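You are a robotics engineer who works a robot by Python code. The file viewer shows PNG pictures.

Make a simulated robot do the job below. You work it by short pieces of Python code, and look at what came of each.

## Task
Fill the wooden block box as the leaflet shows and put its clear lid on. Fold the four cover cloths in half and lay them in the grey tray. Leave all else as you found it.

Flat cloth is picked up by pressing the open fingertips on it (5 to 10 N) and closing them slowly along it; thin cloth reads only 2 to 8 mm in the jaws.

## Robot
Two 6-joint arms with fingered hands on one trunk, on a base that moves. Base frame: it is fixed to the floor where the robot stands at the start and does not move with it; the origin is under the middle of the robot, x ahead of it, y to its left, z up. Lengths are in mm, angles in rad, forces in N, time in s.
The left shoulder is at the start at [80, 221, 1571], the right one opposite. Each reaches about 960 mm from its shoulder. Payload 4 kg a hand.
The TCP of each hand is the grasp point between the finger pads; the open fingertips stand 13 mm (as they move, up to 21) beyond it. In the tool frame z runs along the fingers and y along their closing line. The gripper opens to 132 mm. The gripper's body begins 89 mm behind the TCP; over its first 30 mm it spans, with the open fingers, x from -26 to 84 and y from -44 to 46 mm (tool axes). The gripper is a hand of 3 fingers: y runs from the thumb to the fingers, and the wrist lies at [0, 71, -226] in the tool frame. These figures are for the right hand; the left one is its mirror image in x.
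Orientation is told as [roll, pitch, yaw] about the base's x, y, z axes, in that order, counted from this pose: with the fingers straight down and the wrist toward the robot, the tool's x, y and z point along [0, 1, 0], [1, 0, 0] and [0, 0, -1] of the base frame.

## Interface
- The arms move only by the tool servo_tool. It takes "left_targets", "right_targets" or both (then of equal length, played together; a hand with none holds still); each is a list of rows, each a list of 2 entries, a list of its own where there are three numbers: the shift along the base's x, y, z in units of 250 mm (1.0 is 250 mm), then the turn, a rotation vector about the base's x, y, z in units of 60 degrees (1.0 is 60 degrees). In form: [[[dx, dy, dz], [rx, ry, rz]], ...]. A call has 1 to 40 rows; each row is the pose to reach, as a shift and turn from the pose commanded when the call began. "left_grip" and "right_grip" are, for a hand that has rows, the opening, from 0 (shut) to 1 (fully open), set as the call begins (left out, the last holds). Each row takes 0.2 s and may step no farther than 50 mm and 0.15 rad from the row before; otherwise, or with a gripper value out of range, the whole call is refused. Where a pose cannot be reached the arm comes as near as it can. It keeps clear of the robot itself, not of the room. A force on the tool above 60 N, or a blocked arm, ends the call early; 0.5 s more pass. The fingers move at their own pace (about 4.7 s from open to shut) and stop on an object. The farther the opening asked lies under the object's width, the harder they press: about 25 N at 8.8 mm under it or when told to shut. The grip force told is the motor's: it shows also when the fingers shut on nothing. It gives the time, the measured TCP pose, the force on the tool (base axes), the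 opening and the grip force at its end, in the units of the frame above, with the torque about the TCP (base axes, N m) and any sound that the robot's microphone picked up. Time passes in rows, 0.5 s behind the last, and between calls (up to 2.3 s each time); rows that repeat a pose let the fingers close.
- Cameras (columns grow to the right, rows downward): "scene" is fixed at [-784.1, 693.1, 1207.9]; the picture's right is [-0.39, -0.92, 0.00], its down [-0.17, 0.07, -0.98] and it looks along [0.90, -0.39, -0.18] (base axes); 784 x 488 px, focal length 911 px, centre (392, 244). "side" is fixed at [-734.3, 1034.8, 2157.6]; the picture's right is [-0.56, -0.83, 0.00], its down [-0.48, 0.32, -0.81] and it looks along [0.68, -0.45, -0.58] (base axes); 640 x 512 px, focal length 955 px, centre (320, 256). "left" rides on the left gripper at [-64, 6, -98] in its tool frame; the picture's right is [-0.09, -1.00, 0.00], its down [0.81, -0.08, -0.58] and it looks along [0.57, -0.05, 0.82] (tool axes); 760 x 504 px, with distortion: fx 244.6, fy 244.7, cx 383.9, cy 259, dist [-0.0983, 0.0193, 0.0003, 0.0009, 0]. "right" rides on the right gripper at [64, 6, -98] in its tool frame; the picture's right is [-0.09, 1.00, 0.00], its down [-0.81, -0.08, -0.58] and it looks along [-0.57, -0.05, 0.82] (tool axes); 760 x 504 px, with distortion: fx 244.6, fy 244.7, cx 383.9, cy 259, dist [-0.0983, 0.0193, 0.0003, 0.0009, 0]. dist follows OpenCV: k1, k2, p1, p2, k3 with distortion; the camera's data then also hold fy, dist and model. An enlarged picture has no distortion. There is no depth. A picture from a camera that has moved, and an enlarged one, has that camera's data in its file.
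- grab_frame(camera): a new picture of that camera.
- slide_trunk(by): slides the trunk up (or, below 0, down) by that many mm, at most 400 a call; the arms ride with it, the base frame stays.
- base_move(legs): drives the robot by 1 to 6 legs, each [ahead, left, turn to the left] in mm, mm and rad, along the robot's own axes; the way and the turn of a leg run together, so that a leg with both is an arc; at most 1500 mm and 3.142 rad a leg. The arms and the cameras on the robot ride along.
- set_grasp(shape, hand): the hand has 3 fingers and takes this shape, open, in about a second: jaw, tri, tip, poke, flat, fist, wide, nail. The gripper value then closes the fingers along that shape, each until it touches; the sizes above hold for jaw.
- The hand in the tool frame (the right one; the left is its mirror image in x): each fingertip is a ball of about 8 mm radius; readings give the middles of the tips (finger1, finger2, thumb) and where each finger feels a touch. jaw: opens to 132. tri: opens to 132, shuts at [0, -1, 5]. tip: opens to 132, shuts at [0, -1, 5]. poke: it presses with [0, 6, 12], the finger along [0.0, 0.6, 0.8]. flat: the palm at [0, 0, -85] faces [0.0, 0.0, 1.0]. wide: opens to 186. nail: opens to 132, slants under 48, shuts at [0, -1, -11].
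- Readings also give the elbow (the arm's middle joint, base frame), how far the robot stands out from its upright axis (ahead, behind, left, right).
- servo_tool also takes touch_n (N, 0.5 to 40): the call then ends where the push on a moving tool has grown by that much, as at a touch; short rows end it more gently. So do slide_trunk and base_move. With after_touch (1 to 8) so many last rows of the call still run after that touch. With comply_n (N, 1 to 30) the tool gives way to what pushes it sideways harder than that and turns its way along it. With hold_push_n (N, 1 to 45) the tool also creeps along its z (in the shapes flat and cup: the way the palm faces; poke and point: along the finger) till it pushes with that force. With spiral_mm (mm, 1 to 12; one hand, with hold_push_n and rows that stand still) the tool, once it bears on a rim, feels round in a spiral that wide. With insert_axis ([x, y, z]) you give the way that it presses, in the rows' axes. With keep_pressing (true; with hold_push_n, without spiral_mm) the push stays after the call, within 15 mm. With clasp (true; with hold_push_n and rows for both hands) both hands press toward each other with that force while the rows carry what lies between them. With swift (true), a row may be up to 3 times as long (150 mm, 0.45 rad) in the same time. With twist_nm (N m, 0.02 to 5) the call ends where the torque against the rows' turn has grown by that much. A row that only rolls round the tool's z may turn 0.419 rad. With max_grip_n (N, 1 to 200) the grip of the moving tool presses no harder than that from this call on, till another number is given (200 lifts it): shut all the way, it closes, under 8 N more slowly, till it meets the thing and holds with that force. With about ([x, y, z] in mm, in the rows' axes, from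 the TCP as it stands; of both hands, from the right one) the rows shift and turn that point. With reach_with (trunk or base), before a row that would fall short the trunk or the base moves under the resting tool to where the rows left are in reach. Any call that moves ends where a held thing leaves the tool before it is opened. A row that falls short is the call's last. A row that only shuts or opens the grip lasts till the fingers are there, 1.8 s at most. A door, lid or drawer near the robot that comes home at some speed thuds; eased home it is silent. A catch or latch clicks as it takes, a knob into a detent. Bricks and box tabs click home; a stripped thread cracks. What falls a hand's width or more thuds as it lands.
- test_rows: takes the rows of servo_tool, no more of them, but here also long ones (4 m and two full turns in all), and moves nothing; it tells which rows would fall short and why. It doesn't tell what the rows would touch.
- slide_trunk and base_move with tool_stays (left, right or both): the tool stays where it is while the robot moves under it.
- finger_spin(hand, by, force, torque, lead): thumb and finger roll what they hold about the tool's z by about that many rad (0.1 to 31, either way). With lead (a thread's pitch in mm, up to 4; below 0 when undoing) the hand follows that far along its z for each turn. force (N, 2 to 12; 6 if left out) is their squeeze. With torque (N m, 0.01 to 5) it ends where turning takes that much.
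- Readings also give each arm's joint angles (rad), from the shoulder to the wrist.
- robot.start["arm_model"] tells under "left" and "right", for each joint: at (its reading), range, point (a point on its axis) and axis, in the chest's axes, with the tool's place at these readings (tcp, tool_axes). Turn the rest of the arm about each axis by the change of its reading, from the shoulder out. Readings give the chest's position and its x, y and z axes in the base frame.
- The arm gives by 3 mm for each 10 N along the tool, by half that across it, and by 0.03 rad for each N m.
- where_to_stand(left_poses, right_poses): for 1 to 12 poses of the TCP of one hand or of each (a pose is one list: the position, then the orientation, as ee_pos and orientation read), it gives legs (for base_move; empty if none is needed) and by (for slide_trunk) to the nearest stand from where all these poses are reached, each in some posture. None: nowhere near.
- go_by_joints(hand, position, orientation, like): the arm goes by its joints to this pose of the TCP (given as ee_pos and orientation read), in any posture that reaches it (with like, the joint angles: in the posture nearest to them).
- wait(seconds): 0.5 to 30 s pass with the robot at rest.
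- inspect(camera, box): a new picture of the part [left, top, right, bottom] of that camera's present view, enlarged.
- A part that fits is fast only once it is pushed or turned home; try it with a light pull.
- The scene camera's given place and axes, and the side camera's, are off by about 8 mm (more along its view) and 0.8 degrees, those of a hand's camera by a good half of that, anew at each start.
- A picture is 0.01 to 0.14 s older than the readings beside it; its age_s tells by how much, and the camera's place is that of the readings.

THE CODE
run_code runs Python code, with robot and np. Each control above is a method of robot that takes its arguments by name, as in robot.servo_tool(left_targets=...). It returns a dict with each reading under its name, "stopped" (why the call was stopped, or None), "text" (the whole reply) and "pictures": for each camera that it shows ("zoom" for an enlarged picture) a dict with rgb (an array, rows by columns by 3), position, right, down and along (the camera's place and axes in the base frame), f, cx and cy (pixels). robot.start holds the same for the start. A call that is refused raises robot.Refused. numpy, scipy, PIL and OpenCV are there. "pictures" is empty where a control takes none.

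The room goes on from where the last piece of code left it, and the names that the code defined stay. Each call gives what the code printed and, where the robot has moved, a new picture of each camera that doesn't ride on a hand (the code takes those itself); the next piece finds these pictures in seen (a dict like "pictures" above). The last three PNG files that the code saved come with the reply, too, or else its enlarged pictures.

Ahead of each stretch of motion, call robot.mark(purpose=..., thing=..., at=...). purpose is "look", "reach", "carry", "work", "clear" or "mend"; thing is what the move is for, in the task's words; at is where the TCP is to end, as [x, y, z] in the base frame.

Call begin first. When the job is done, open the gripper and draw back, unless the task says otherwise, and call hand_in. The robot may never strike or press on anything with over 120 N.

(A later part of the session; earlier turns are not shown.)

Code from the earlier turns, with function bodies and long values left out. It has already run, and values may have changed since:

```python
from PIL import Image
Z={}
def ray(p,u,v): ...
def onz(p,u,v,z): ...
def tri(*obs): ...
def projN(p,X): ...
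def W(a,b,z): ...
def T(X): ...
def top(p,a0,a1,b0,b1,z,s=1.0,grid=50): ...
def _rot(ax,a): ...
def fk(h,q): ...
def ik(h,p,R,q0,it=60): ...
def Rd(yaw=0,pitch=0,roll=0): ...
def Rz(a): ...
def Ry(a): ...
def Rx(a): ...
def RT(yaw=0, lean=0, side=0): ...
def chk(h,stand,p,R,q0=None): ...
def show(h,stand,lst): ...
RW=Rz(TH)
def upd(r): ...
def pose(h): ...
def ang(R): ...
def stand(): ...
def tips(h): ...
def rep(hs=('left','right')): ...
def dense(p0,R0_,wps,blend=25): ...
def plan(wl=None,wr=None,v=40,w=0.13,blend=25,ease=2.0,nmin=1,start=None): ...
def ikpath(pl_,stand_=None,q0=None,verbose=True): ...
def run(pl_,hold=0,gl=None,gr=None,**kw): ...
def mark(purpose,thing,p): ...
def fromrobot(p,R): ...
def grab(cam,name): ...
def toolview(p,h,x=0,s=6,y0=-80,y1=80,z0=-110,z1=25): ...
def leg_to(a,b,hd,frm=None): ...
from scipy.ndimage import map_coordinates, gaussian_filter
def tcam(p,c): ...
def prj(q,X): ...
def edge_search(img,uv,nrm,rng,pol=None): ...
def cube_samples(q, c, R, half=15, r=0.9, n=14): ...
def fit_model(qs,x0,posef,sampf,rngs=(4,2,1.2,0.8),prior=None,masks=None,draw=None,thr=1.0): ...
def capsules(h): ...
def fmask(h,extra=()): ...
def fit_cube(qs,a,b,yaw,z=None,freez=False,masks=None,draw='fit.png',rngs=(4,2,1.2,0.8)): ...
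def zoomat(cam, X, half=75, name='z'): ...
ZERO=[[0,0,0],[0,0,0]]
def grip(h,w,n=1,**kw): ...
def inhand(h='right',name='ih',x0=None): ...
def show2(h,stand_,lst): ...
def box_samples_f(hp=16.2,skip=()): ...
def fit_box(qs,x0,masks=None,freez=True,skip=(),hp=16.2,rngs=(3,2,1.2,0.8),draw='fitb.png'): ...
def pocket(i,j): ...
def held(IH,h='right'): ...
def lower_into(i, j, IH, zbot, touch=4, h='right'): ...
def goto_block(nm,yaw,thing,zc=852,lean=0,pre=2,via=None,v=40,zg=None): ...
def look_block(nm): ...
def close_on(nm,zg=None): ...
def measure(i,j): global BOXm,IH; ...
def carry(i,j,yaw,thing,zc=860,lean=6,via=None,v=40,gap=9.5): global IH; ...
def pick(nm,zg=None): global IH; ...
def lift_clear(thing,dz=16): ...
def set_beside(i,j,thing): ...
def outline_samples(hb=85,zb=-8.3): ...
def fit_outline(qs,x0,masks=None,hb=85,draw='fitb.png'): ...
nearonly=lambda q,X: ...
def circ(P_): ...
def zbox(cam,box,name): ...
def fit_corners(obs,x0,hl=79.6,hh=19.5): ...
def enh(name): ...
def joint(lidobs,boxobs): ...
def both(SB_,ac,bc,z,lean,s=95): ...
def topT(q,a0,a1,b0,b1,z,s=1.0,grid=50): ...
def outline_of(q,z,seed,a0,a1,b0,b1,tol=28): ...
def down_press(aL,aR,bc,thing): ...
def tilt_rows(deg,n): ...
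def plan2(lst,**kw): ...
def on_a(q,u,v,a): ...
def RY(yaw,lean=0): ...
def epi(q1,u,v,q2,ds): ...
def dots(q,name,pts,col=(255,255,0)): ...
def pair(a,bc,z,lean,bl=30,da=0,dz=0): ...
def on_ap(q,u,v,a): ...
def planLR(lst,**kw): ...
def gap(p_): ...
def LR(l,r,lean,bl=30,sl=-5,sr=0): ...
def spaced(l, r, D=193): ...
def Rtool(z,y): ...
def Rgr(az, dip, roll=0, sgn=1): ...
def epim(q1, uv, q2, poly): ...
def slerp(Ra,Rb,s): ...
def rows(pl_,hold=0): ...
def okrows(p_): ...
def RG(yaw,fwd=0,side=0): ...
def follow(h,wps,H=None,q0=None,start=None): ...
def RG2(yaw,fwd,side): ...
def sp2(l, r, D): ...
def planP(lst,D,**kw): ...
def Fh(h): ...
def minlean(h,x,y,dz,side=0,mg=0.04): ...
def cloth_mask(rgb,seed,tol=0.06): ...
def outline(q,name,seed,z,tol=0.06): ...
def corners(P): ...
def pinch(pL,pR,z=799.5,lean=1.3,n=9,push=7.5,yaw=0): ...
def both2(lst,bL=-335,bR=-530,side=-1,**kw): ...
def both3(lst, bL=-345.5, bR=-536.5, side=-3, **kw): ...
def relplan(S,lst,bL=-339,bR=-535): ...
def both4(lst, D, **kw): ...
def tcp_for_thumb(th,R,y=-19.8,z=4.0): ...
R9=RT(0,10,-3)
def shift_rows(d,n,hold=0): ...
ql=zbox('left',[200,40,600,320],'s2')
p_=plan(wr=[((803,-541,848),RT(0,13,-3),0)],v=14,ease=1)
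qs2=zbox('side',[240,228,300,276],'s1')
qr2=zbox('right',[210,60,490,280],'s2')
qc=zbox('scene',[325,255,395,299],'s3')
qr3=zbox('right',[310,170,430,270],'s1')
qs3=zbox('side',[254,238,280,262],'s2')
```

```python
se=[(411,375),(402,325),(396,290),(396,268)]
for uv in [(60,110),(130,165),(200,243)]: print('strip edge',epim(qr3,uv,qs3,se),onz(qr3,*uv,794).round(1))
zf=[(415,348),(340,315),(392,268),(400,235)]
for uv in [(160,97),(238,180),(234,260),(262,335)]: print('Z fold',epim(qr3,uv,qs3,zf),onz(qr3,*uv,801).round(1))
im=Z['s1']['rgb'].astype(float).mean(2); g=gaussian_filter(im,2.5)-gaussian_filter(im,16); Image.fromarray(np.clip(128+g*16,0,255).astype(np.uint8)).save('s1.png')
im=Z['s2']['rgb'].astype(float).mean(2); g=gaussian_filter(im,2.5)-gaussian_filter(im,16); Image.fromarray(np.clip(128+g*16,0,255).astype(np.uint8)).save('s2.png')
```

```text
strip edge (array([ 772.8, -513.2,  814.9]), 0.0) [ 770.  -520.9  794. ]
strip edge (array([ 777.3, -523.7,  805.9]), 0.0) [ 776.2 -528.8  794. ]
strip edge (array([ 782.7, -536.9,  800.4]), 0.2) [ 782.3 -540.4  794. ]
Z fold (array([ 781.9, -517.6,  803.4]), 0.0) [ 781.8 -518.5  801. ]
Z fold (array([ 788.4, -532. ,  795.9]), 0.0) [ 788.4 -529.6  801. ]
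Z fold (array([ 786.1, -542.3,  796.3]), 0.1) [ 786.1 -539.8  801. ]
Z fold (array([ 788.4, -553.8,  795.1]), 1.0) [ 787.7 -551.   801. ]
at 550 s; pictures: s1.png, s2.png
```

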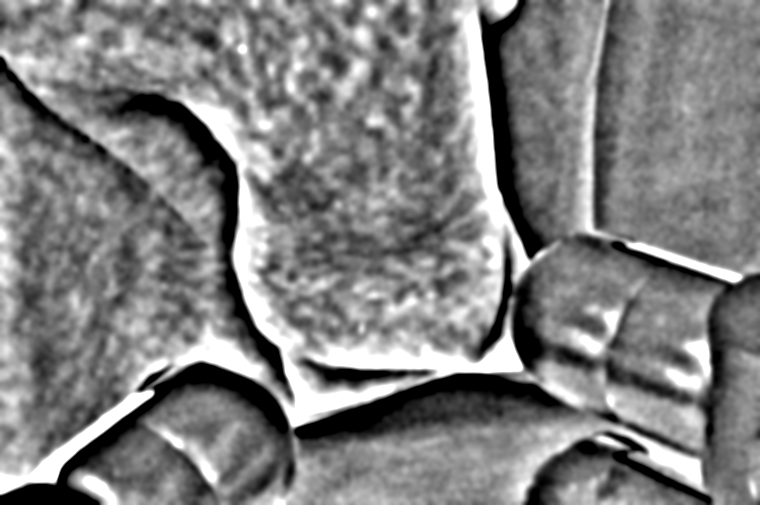

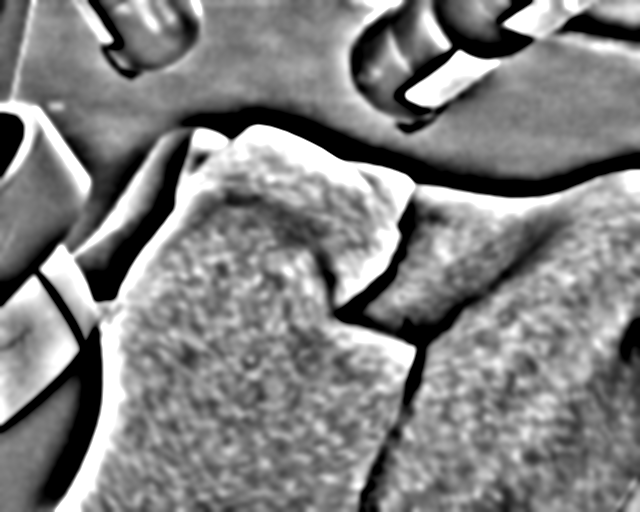

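```python
mark('work','cream cover cloth',(793,-342,802))
upd(robot.servo_tool(left_targets=shift_rows((-11,0,0),5,2),left_grip=56/132,hold_push_n=3)); rep(('left',)); print(tips('left').round(1))
ql=zbox('left',[200,40,600,320],'s2'); enh('s2')
qs=zbox('side',[195,255,285,327],'s1'); enh('s1')
```

```text
t 552.2 stopped None stand [ 377.2 -242.5   -0.5 1522.2]
  left [ 792.1 -341.8  802.4] ypr [-0.23  4.98 -0.02] w 40.6 g 3.1 F [-0.23  0.54  2.  ] M [-0.09  0.11  0.02] tips [[-12.0, 26.2, 5.0], [12.3, 25.4, 3.9], [0.7, -25.4, 1.5]]
[[ 818.6 -353.9  799.7]
 [ 817.8 -329.6  800.7]
 [ 767.  -341.   798.7]]
at 552 s; pictures: scene, side, s2.png, s1.png
```

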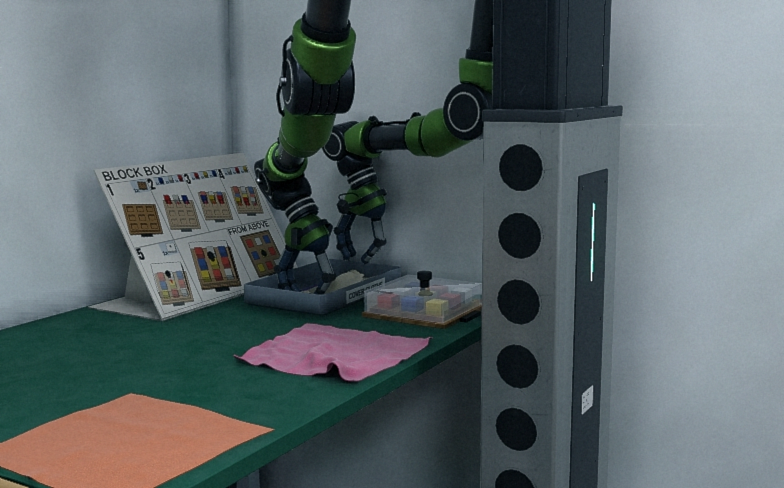

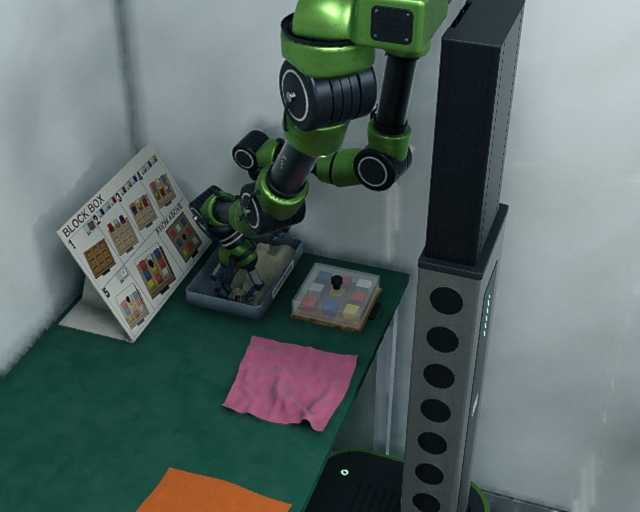

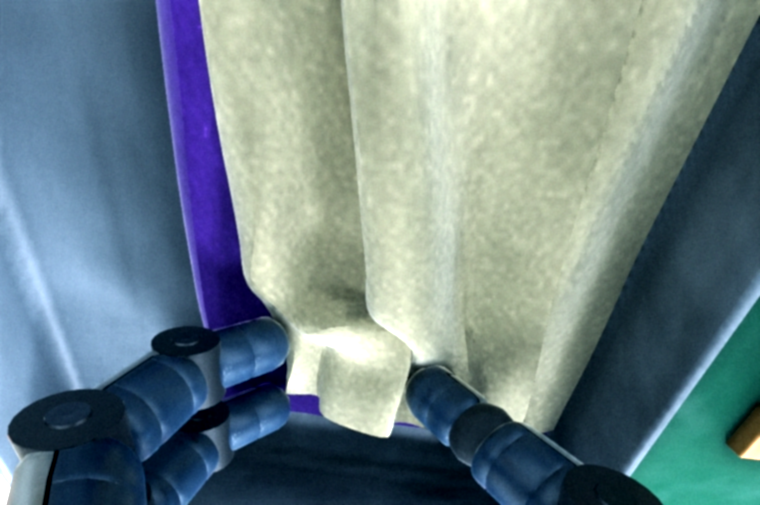

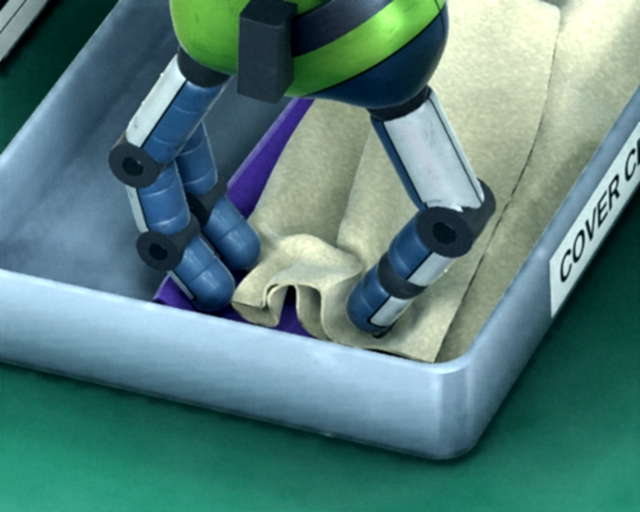

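```python
mark('mend','cream cover cloth',(797,-345,850))
p_=plan(wl=[((797,-345,852),RT(0,12,0),0)],v=16,ease=1); ikpath(p_); okrows(p_); run(p_,gl=32); rep()
qs=zbox('side',[190,225,310,321],'s1'); enh('s1')
ql=zbox('left',[220,0,600,270],'s2'); enh('s2')
qr=zbox('right',[160,0,540,270],'s3'); enh('s3')
```

```text
left 5 rows; max err 0.0 min marg 0.23 maxdq 0.11 min b of arm -345 end q [-0.72  0.31  1.1   0.33 -1.78  0.74] 
t 553.7 stopped stopped in row 5 (left hand): the held thing left the tool; the commanded pose is now the measured one stand [ 377.3 -242.5   -0.5 1522.3]
  left [ 797.  -344.6  851.4] ypr [ 0.26 12.2  -0.11] w 31.3 g 0.1 F [-0.02  0.14 -0.2 ] M [-0.03 -0.    0.01] tips [[-12.3, 23.1, 5.2], [12.0, 22.9, 5.0], [0.1, -24.5, 3.6]]
  right [ 801.2 -541.4  844.7] ypr [ 0.17 12.51 -2.59] w 20.5 g 0.0 F [-0.34  1.24 -1.1 ] M [-0.21 -0.06 -0.02] tips [[11.2, 17.9, 5.8], [-12.3, 18.4, 4.7], [0.3, -20.3, 4.1]]
at 554 s; pictures: scene, side, s1.png, s2.png, s3.png
```

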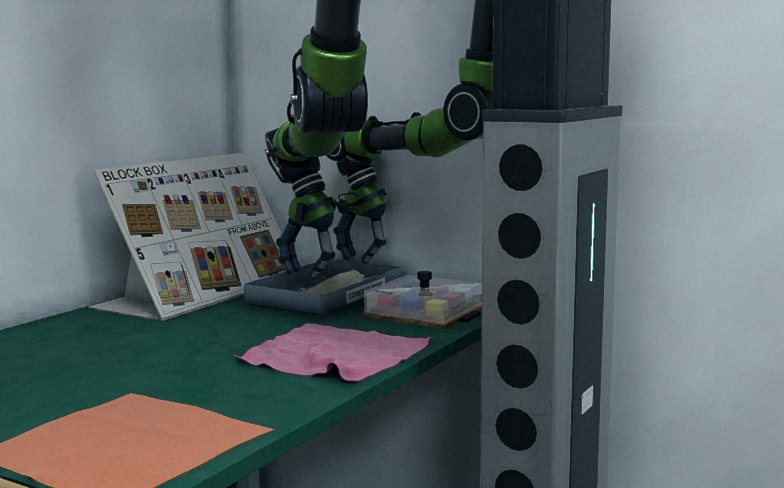

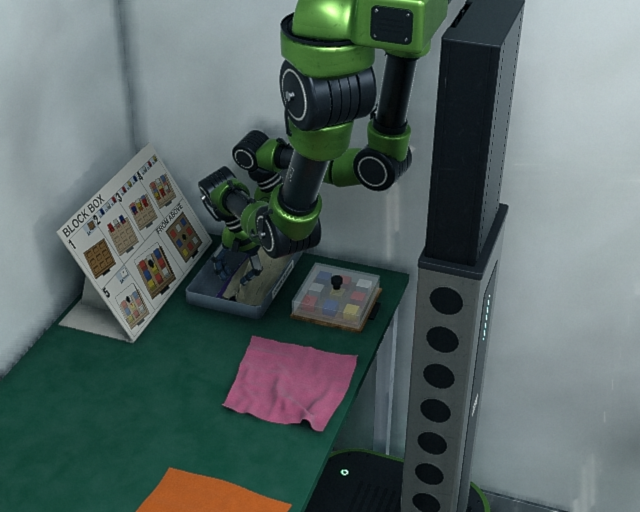

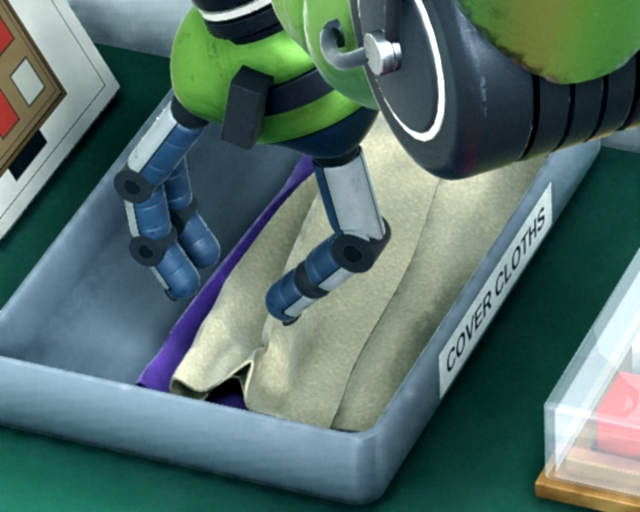

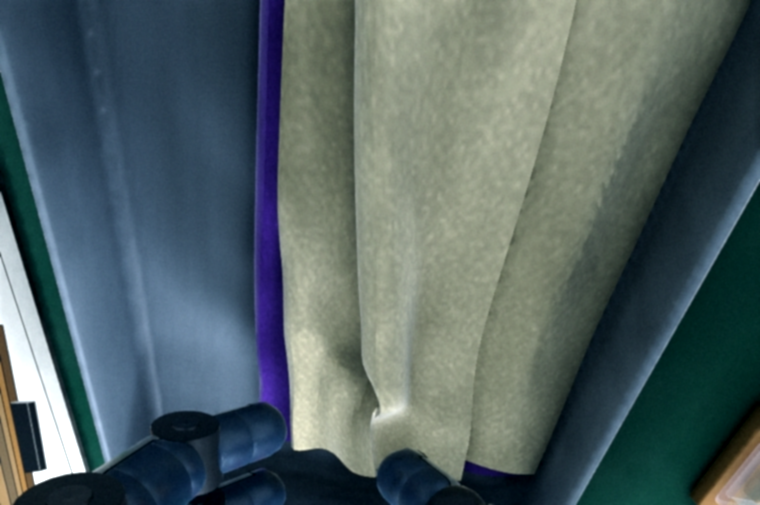

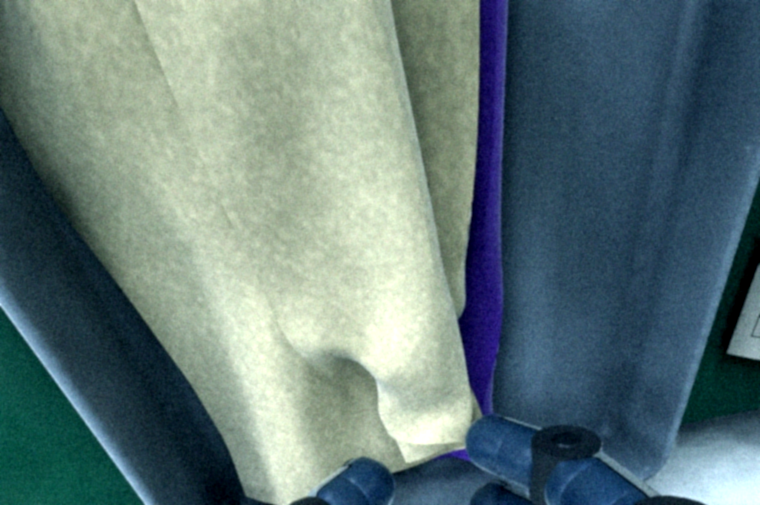

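```python
qc=zbox('scene',[290,258,380,314],'s1'); enh('s1')
crs=[(316,195),(295,240),(275,290),(262,335),(250,360)]
for uv in [(355,5),(356,100),(358,220),(363,340),(378,410)]: print('crest L',epim(ql,uv,qs,crs))
crr=[(392,0),(410,100),(432,210),(460,320),(470,400)]
for uv in [(355,5),(355,50),(356,100)]: print('crest L/R',epim(ql,uv,qr,crr))
te=[(437,185),(408,270),(375,325),(350,375),(332,425)]
for uv in [(575,5),(535,170),(490,310),(465,465)]: print('top edge',epim(ql,uv,qs,te))
fo=[(315,170),(265,225),(215,305),(172,380)]
for uv in [(284,5),(279,220),(292,440)]: print('fold',epim(ql,uv,qs,fo))
print('left end ridge',tri((qs,250,360),(ql,376,412)), 'top corner',tri((qs,332,427),(ql,463,478)))
qs4=zbox('side',[205,280,260,324],'s2'); enh('s2')
```

```text
crest L (array([ 812.3, -452.1,  805.4]), 0.0)
crest L (array([ 809.3, -434.8,  807.1]), 0.0)
crest L (array([ 805. , -408.5,  806.3]), 0.0)
crest L (array([ 798.9, -372. ,  799.7]), 0.0)
crest L (array([ 787.8, -357.8,  826.9]), 0.0)
crest L/R (array([ 840.3, -490.1,  666.3]), 0.0)
crest L/R (array([ 843.2, -480.8,  641. ]), 0.0)
crest L/R (array([ 835.6, -457.4,  663.8]), 0.0)
top edge (array([ 760.2, -456.5,  798.1]), 0.0)
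top edge (array([ 757.2, -425.7,  796.2]), 0.1)
top edge (array([ 756.9, -387.1,  791.7]), 0.1)
top edge (array([ 747.3, -326.4,  794.4]), 0.8)
fold (array([ 834.4, -454.4,  793.5]), 0.0)
fold (array([ 838.5, -404.6,  780.5]), 0.0)
fold (array([ 822.7, -325.4,  800.5]), 0.8)
left end ridge (array([ 791.29, -346.07,  804.07]), [2.1, 2.1]) top corner (array([ 746.12, -321.73,  797.07]), [1.6, 1.6])
at 554 s; pictures: s1.png, s2.png
```

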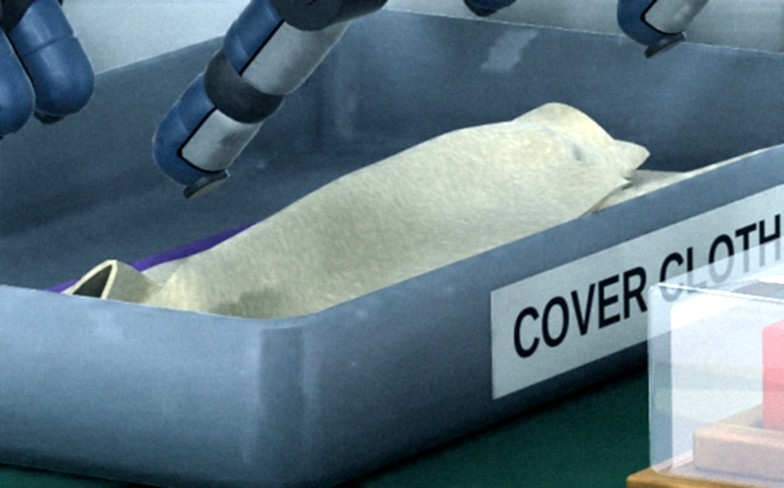

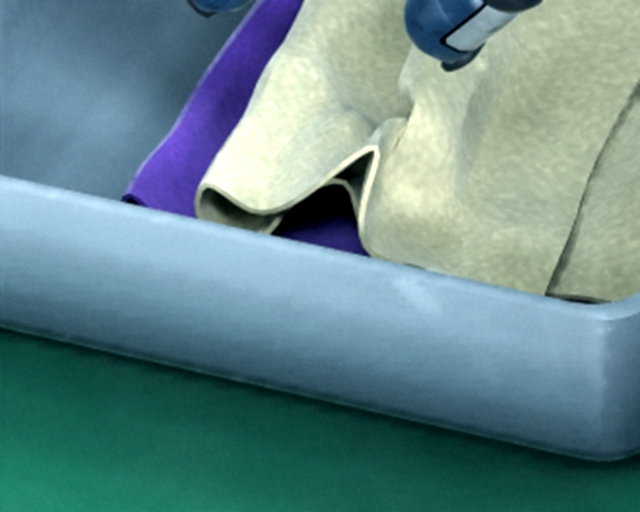

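```python
print('peak',tri((qs4,377,147),(qc,114,262)))
pk=[(377,147),(385,130),(403,118),(410,95),(400,75)]
ql4=zbox('left',[370,170,470,280],'s1'); enh('s1')
print('inner',[onz(qs4,345,182,z).round(0) for z in (803,808,812)])
qr4=zbox('right',[290,110,430,240],'s2'); enh('s2')
sh=[(200,252),(300,205),(400,160),(450,133),(515,122),(555,103)]
for u in (200,250,300,350,400,450,500):
    v=np.interp(u,*zip(*sh)); o,d=ray(qc,u,v)
    print(u,[ (o+d*(a-o[0])/d[0]).round(0)[1:].tolist() for a in (790,800,808)])
```

```text
peak (array([ 783.07, -327.3 ,  819.77]), [0.0, 0.0])
inner [array([ 794., -334.,  803.]), array([ 791., -328.,  808.]), array([ 789., -324.,  812.])]
200 [[-368.0, 813.0], [-382.0, 809.0], [-393.0, 806.0]]
250 [[-387.0, 814.0], [-401.0, 810.0], [-412.0, 807.0]]
300 [[-407.0, 816.0], [-421.0, 812.0], [-432.0, 809.0]]
350 [[-426.0, 817.0], [-441.0, 813.0], [-452.0, 810.0]]
400 [[-446.0, 819.0], [-461.0, 815.0], [-472.0, 812.0]]
450 [[-467.0, 821.0], [-482.0, 817.0], [-493.0, 814.0]]
500 [[-488.0, 819.0], [-503.0, 815.0], [-514.0, 812.0]]
at 554 s; pictures: s1.png, s2.png
```

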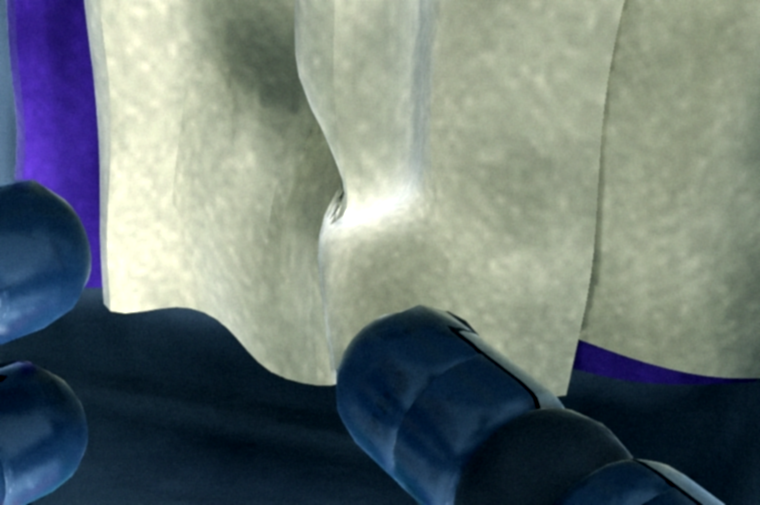

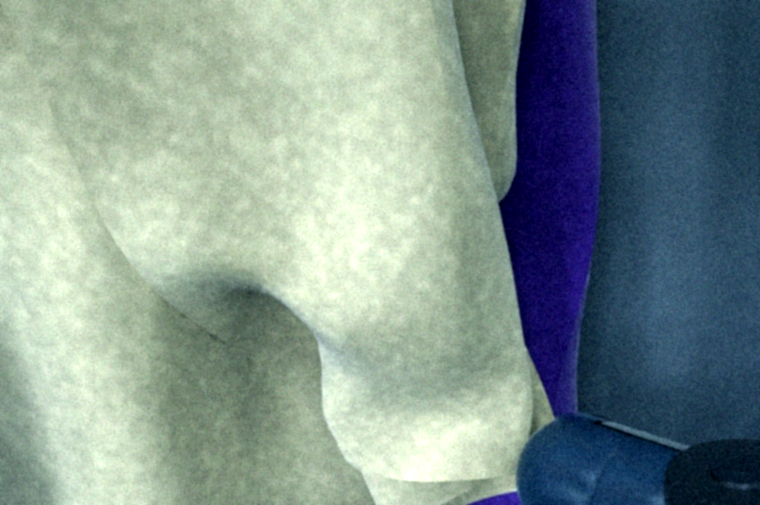

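```python
print([onz(qr4,*uv,807).round(0) for uv in [(450,0),(498,200),(525,345)]],[onz(ql4,*uv,z).round(0) for uv,z in [((335,380),819),((325,230),813),((300,60),804)]])
mark('mend','cream cover cloth',(806,-508,811.5))
wl=[((787,-338,836),RT(0,9,-9),8),((786.5,-338,814.5),RT(0,5,-9),0)]
wr=[((806,-510,836),RT(0,9,0),8),((806.5,-508,811.5),RT(0,3.5,0),0)]
p_=plan(wl=wl,wr=wr,v=10); gap(p_); ikpath(p_); okrows(p_); run(p_,gl=16,gr=26); rep()
print(tips('left').round(1),tips('right').round(1))
qs=zbox('side',[205,275,265,323],'s1'); enh('s1')
qr=zbox('right',[290,170,470,290],'s2'); enh('s2')
qc=zbox('scene',[295,258,385,314],'s3'); enh('s3')
```

```text
[array([ 814., -482.,  807.]), array([ 818., -506.,  807.]), array([ 821., -528.,  807.])] [array([ 784., -328.,  819.]), array([ 790., -348.,  813.]), array([ 797., -367.,  804.])]
gap [195. 190. 183. 176. 173. 172. 171. 171.]
left 8 rows; max err 0.0 min marg 0.23 maxdq 0.07 min b of arm -342 end q [-0.63  0.32  0.95  0.47 -1.7   0.55] 
right 8 rows; max err 0.0 min marg 0.02 maxdq 0.07 min b of arm -532 end q [ 0.1   0.13  1.21 -0.07 -1.98 -0.11] 
t 555.8 stopped None stand [ 377.3 -242.6   -0.5 1522.3]
  left [ 786.7 -338.2  814.8] ypr [ 0.1   4.89 -8.96] w 16.4 g 0.1 F [0.43 0.93 0.3 ] M [-0.14  0.04  0.04] tips [[-12.1, 15.1, 5.0], [11.3, 16.6, 5.6], [0.1, -17.4, 4.0]]
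  right [ 807.  -507.9  811.6] ypr [ 0.16  3.61 -0.22] w 25.1 g 0.1 F [0.01 0.86 0.  ] M [-0.15  0.01  0.01] tips [[12.1, 21.0, 5.9], [-11.9, 20.4, 5.1], [-0.2, -20.8, 3.8]]
[[ 802.2 -350.7  813. ]
 [ 803.7 -327.6  808.9]
 [ 769.7 -339.   809.4]] [[ 828.3 -495.8  807. ]
 [ 827.7 -519.8  807.8]
 [ 786.5 -508.2  806.5]]
at 556 s; pictures: scene, side, s1.png, s2.png, s3.png
```

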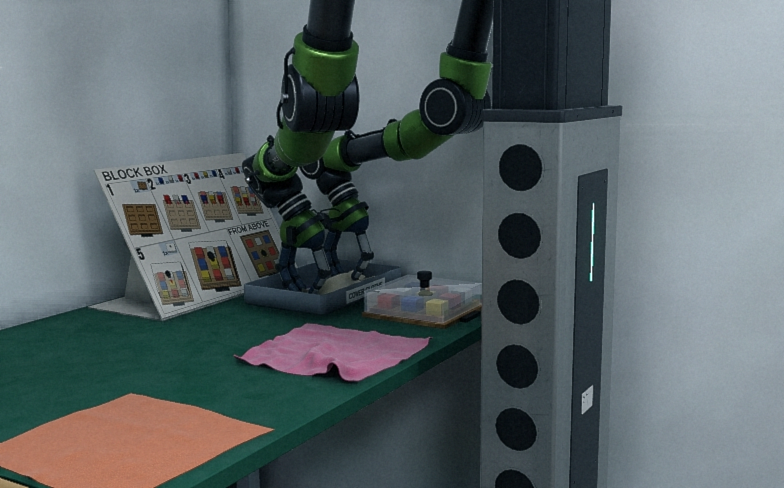

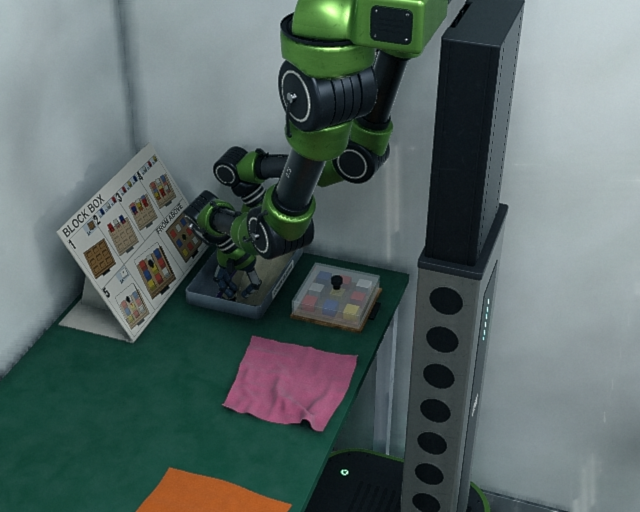

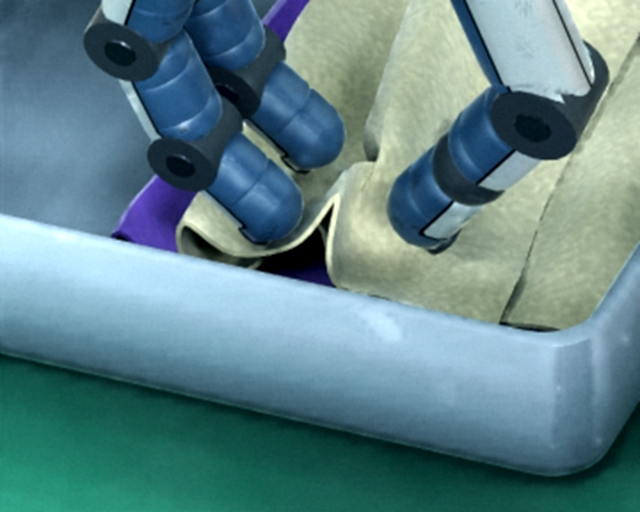

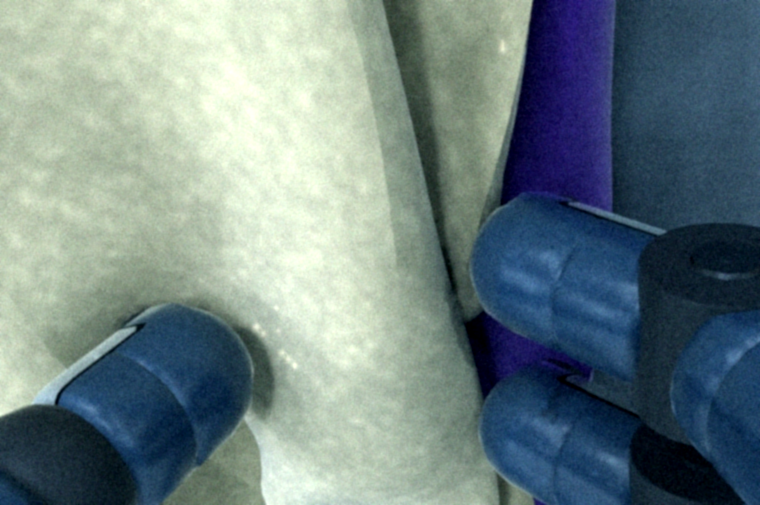

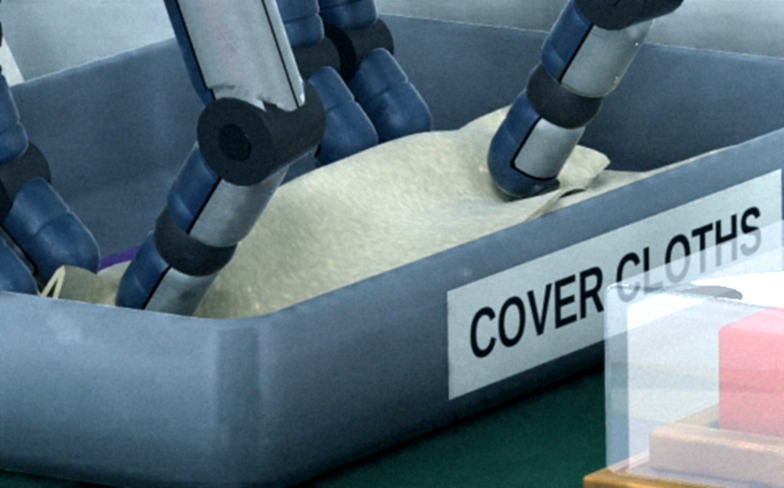

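```python
upd(robot.servo_tool(left_targets=shift_rows((0,0,-2),1,3),right_targets=shift_rows((0,0,-0.8),1,3),left_grip=0,right_grip=0,max_grip_n=20))
upd(robot.servo_tool(left_targets=[ZERO],right_targets=[ZERO])); rep()
qs=zbox('side',[205,275,265,323],'s1'); enh('s1')
qr=zbox('right',[290,170,470,290],'s2'); enh('s2')
ql=zbox('left',[300,170,480,290],'s3'); enh('s3')
```

```text
t 557.7 stopped None stand [ 377.3 -242.6   -0.5 1522.3]
  left [ 786.7 -337.9  812.4] ypr [ 0.1   4.89 -8.96] w 0.0 g 19.5 F [ 0.38 -0.15  0.3 ] M [-0.08  0.03  0.02] tips [[-12.1, 5.1, 7.8], [11.9, 5.5, 4.7], [-0.7, -6.7, 5.3]]
  right [ 806.5 -508.1  810.7] ypr [ 0.16  3.61 -0.22] w 0.0 g 20.1 F [0.04 1.58 0.2 ] M [-0.18  0.03  0.02] tips [[11.6, 7.0, 5.2], [-12.0, 5.1, 6.3], [0.2, -8.1, 4.9]]
at 558 s; pictures: scene, side, s1.png, s2.png, s3.png
```

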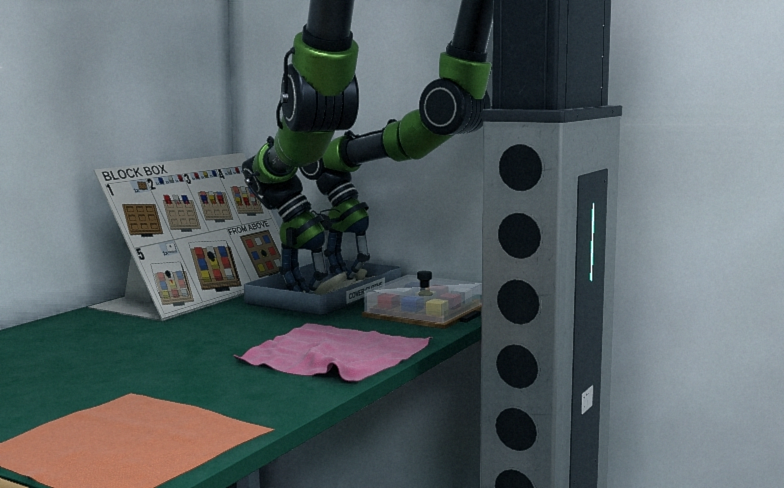

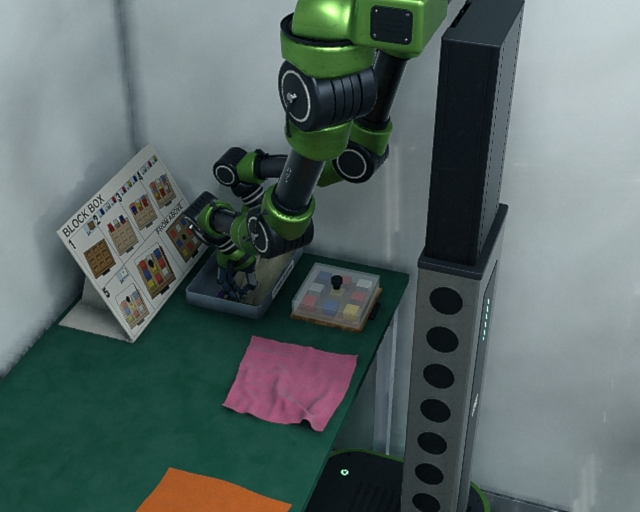

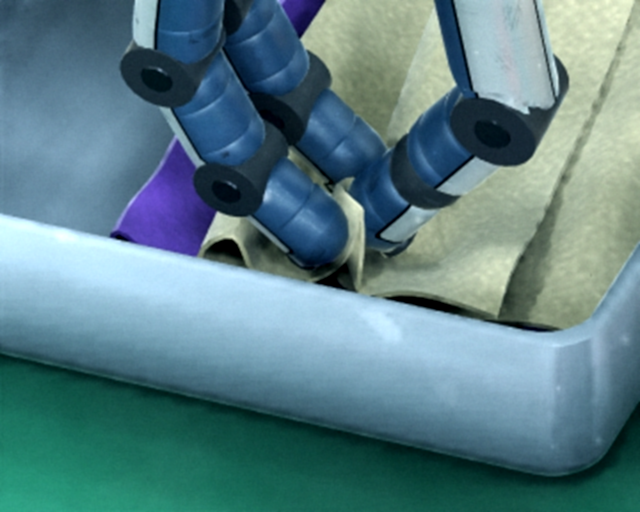

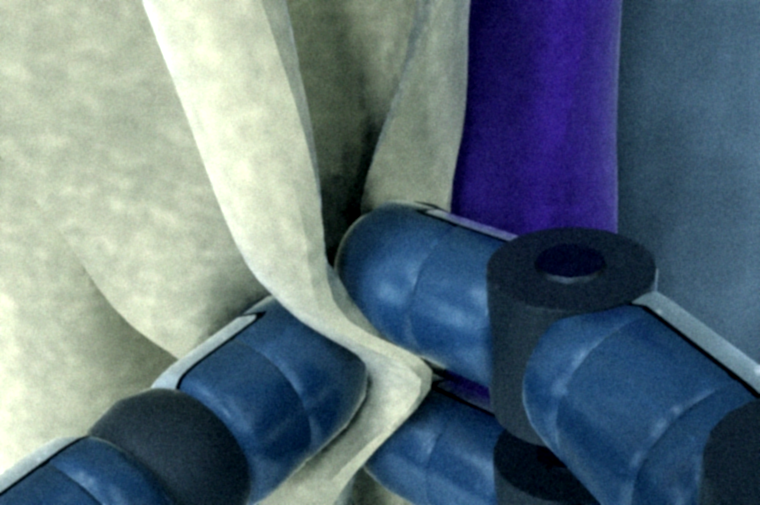

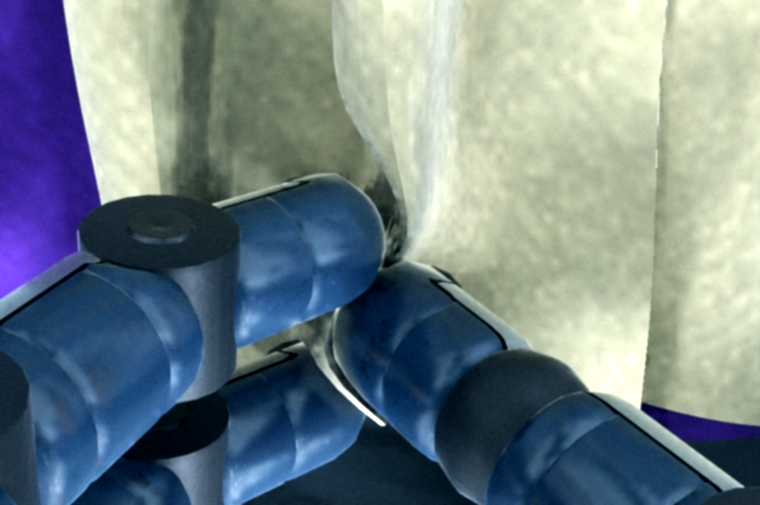

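```python
def both5(lst,D,**kw):
    # (a,bR,z,lean,sideR,sideL,blend,daL,dzL)
    wl=[];wr=[]
    for a,b,z,ln,sr,sl,bl,da,dz in lst:
        wl.append(((a+da,b+np.sqrt(D*D-da*da-dz*dz),z+dz),RT(0,ln,sl),bl)); wr.append(((a,b,z),RT(0,ln,sr),bl))
    return plan(wl=wl,wr=wr,**kw)
D=171
p_=both5([(806,-508,835,10,-1,-11,10,-16,2),(812,-508,900,23,-2,-14,30,-6,0),(790,-508,1012,38,-4,-16,0,0,0)],D,v=18,ease=3)
gap(p_); ikpath(p_); okrows(p_)
mark('mend','cream cover cloth',(790,-508,1012))
run(p_); rep()
qc=zbox('scene',[235,160,455,320],'s1'); enh('s1')
qs=zbox('side',[170,190,330,325],'s2'); enh('s2')
qr=tcam(grab('right','s3'),'right')
```

```text
gap [171. 171. 171. 171. 171. 171. 171. 171. 171. 171. 171. 171. 171. 171. 171.]
left 15 rows; max err 0.0 min marg 0.28 maxdq 0.12 min b of arm -310 end q [-0.79 -0.05  1.96  0.22 -1.73  0.85] 
right 15 rows; max err 0.0 min marg 0.03 maxdq 0.11 min b of arm -507 end q [ 0.11 -0.32  2.23 -0.08 -1.94 -0.14] 
t 561.3 stopped None stand [ 377.3 -242.6   -0.5 1522.3]
  left [ 789.8 -337.3 1011.7] ypr [ -0.31  37.98 -15.94] w 0.0 g 19.6 F [-0.61 -2.03 -1.  ] M [ 0.12 -0.15  0.17] tips [[-12.1, 5.1, 7.8], [11.9, 5.5, 4.7], [0.1, -6.1, 6.6]]
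  right [ 790.4 -507.5 1011.8] ypr [-0.05 38.09 -3.96] w 0.0 g 20.2 F [ 1.63  3.26 -1.3 ] M [-0.43  0.12 -0.28] tips [[11.6, 7.0, 5.2], [-12.0, 5.1, 6.3], [1.1, -7.7, 3.5]]
at 562 s; pictures: scene, side, s1.png, s2.png, s3.png
```

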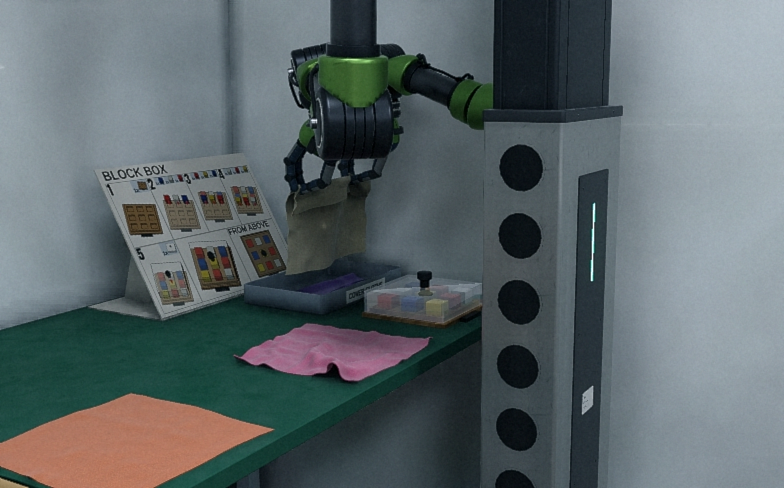

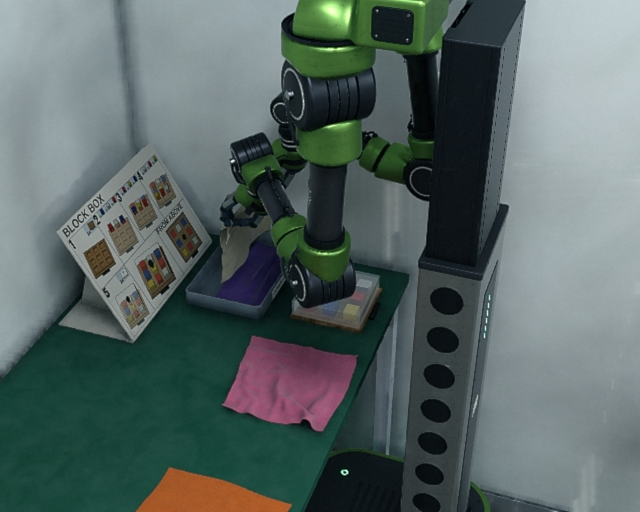

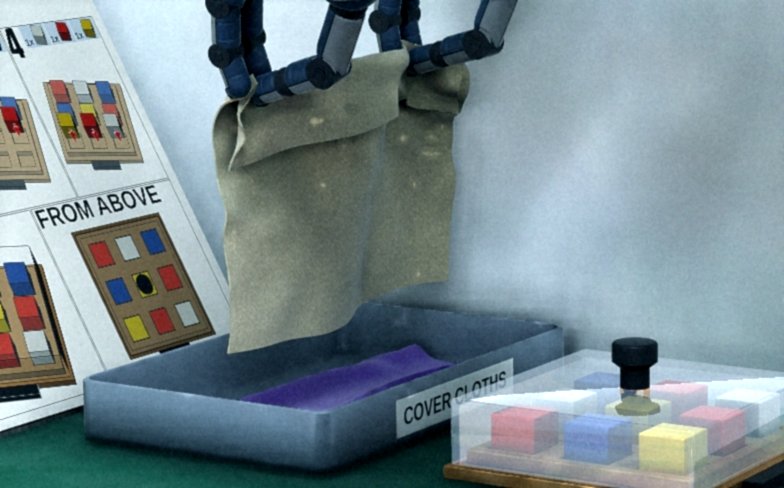

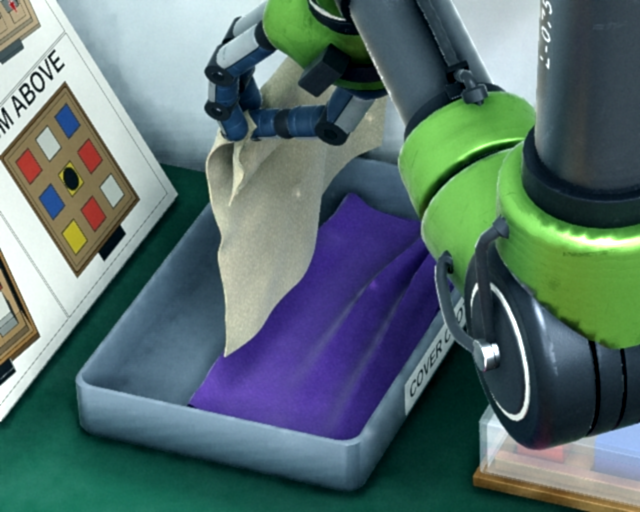

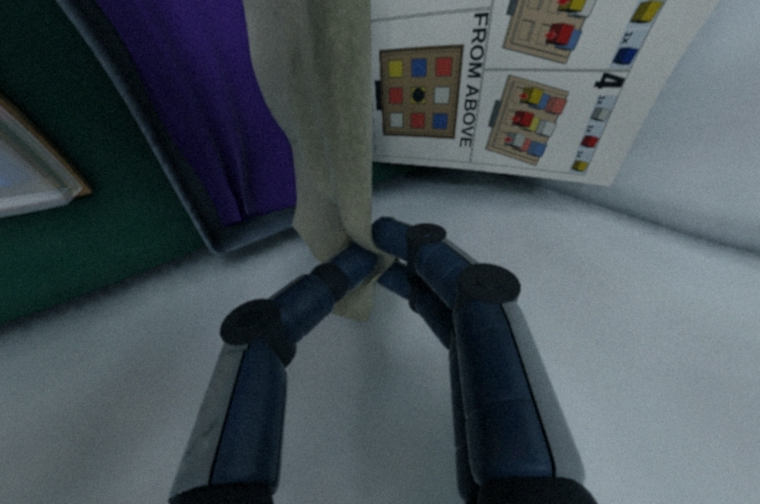

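```python
qr2=zbox('right',[90,0,400,260],'s1'); enh('s1')
ql2=zbox('left',[400,0,700,260],'s2'); enh('s2')
qc2=zbox('scene',[320,165,390,215],'s3'); enh('s3')
print('BL',tri((qc,228,353),(qs,226,356)))
print('BR',tri((qc,448,281),(qr,293,228)))
```

```text
BL (array([ 810.43, -325.33,  840.44]), [1.5, 1.5])
BR (array([ 796.98, -564.41,  847.58]), [2.9, 2.9])
at 564 s; pictures: s1.png, s2.png, s3.png
```

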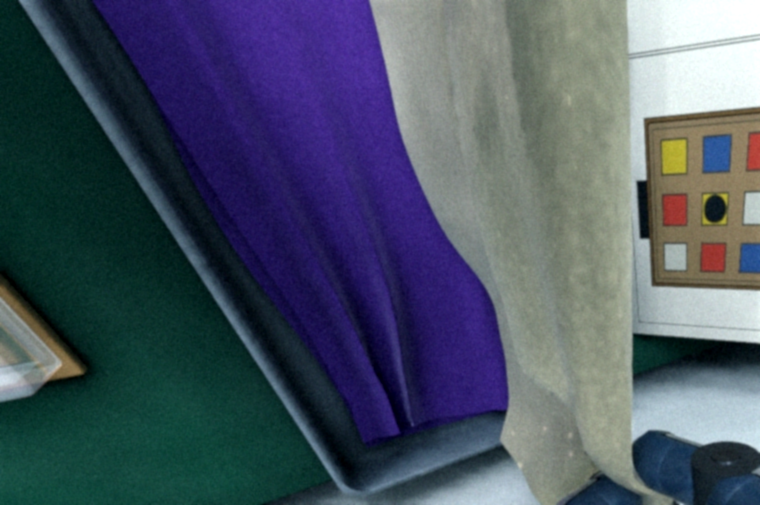

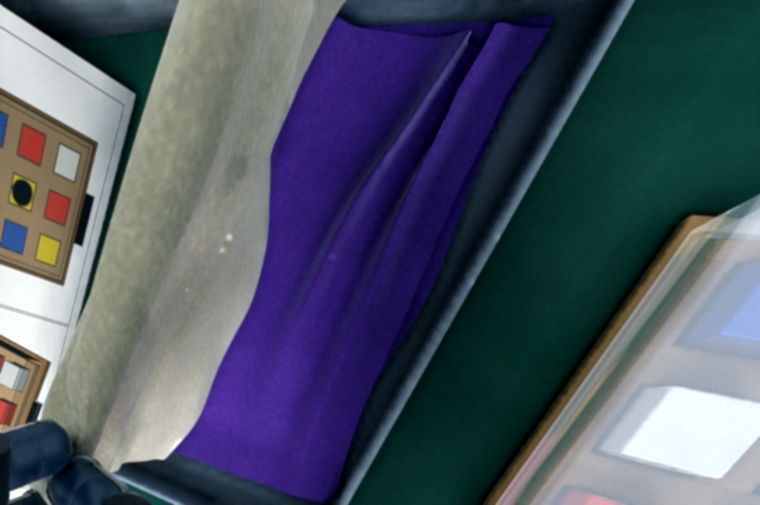

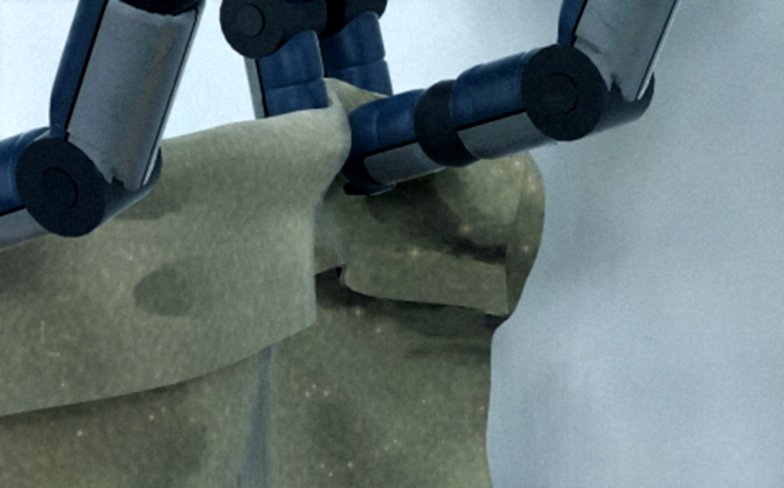

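```python
D=170
p_=both5([(755,-508,1000,36,-6,-17,10,-3,0),(750,-508,972,32,-6,-17,8,-4,0),(797,-508,951,30,-4,-15,15,-3,1),(876,-508,857,19,0,-11,0,0,2)],D,v=20)
gap(p_); ikpath(p_); okrows(p_)
mark('work','cream cover cloth',(876,-508,857))
run(p_); rep()
qs=zbox('side',[180,215,310,319],'s1'); enh('s1')
qc=zbox('scene',[250,225,390,312],'s2'); enh('s2')
ql=zbox('left',[300,0,760,340],'s4'); enh('s4')
qr=zbox('right',[40,0,500,340],'s3'); enh('s3')
```

```text
gap [170. 170. 170. 170. 170. 170. 170. 170. 170. 170. 170. 170. 170. 170.]
left 14 rows; max err 0.0 min marg 0.28 maxdq 0.12 min b of arm -305 end q [-0.58  0.33  1.08  0.36 -1.63  0.53] 
right 14 rows; max err 0.0 min marg 0.07 maxdq 0.11 min b of arm -508 end q [ 0.1   0.1   1.4  -0.04 -1.87 -0.11] 
t 567.3 stopped None stand [ 377.3 -242.5   -0.5 1522.3]
  left [ 876.  -337.6  859.1] ypr [  0.33  19.12 -11.17] w 0.0 g 19.9 F [-0.25 -0.68  0.  ] M [ 0.01 -0.06  0.06] tips [[-12.1, 5.1, 7.8], [11.9, 5.5, 4.7], [0.1, -6.1, 6.6]]
  right [ 875.7 -507.9  857.4] ypr [ 0.1  18.79  0.14] w 0.0 g 20.3 F [ 0.39  2.07 -0.8 ] M [-0.27  0.04 -0.04] tips [[11.6, 7.0, 5.2], [-12.0, 5.1, 6.3], [1.1, -7.7, 3.5]]
at 567 s; pictures: scene, side, s2.png, s4.png, s3.png
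```

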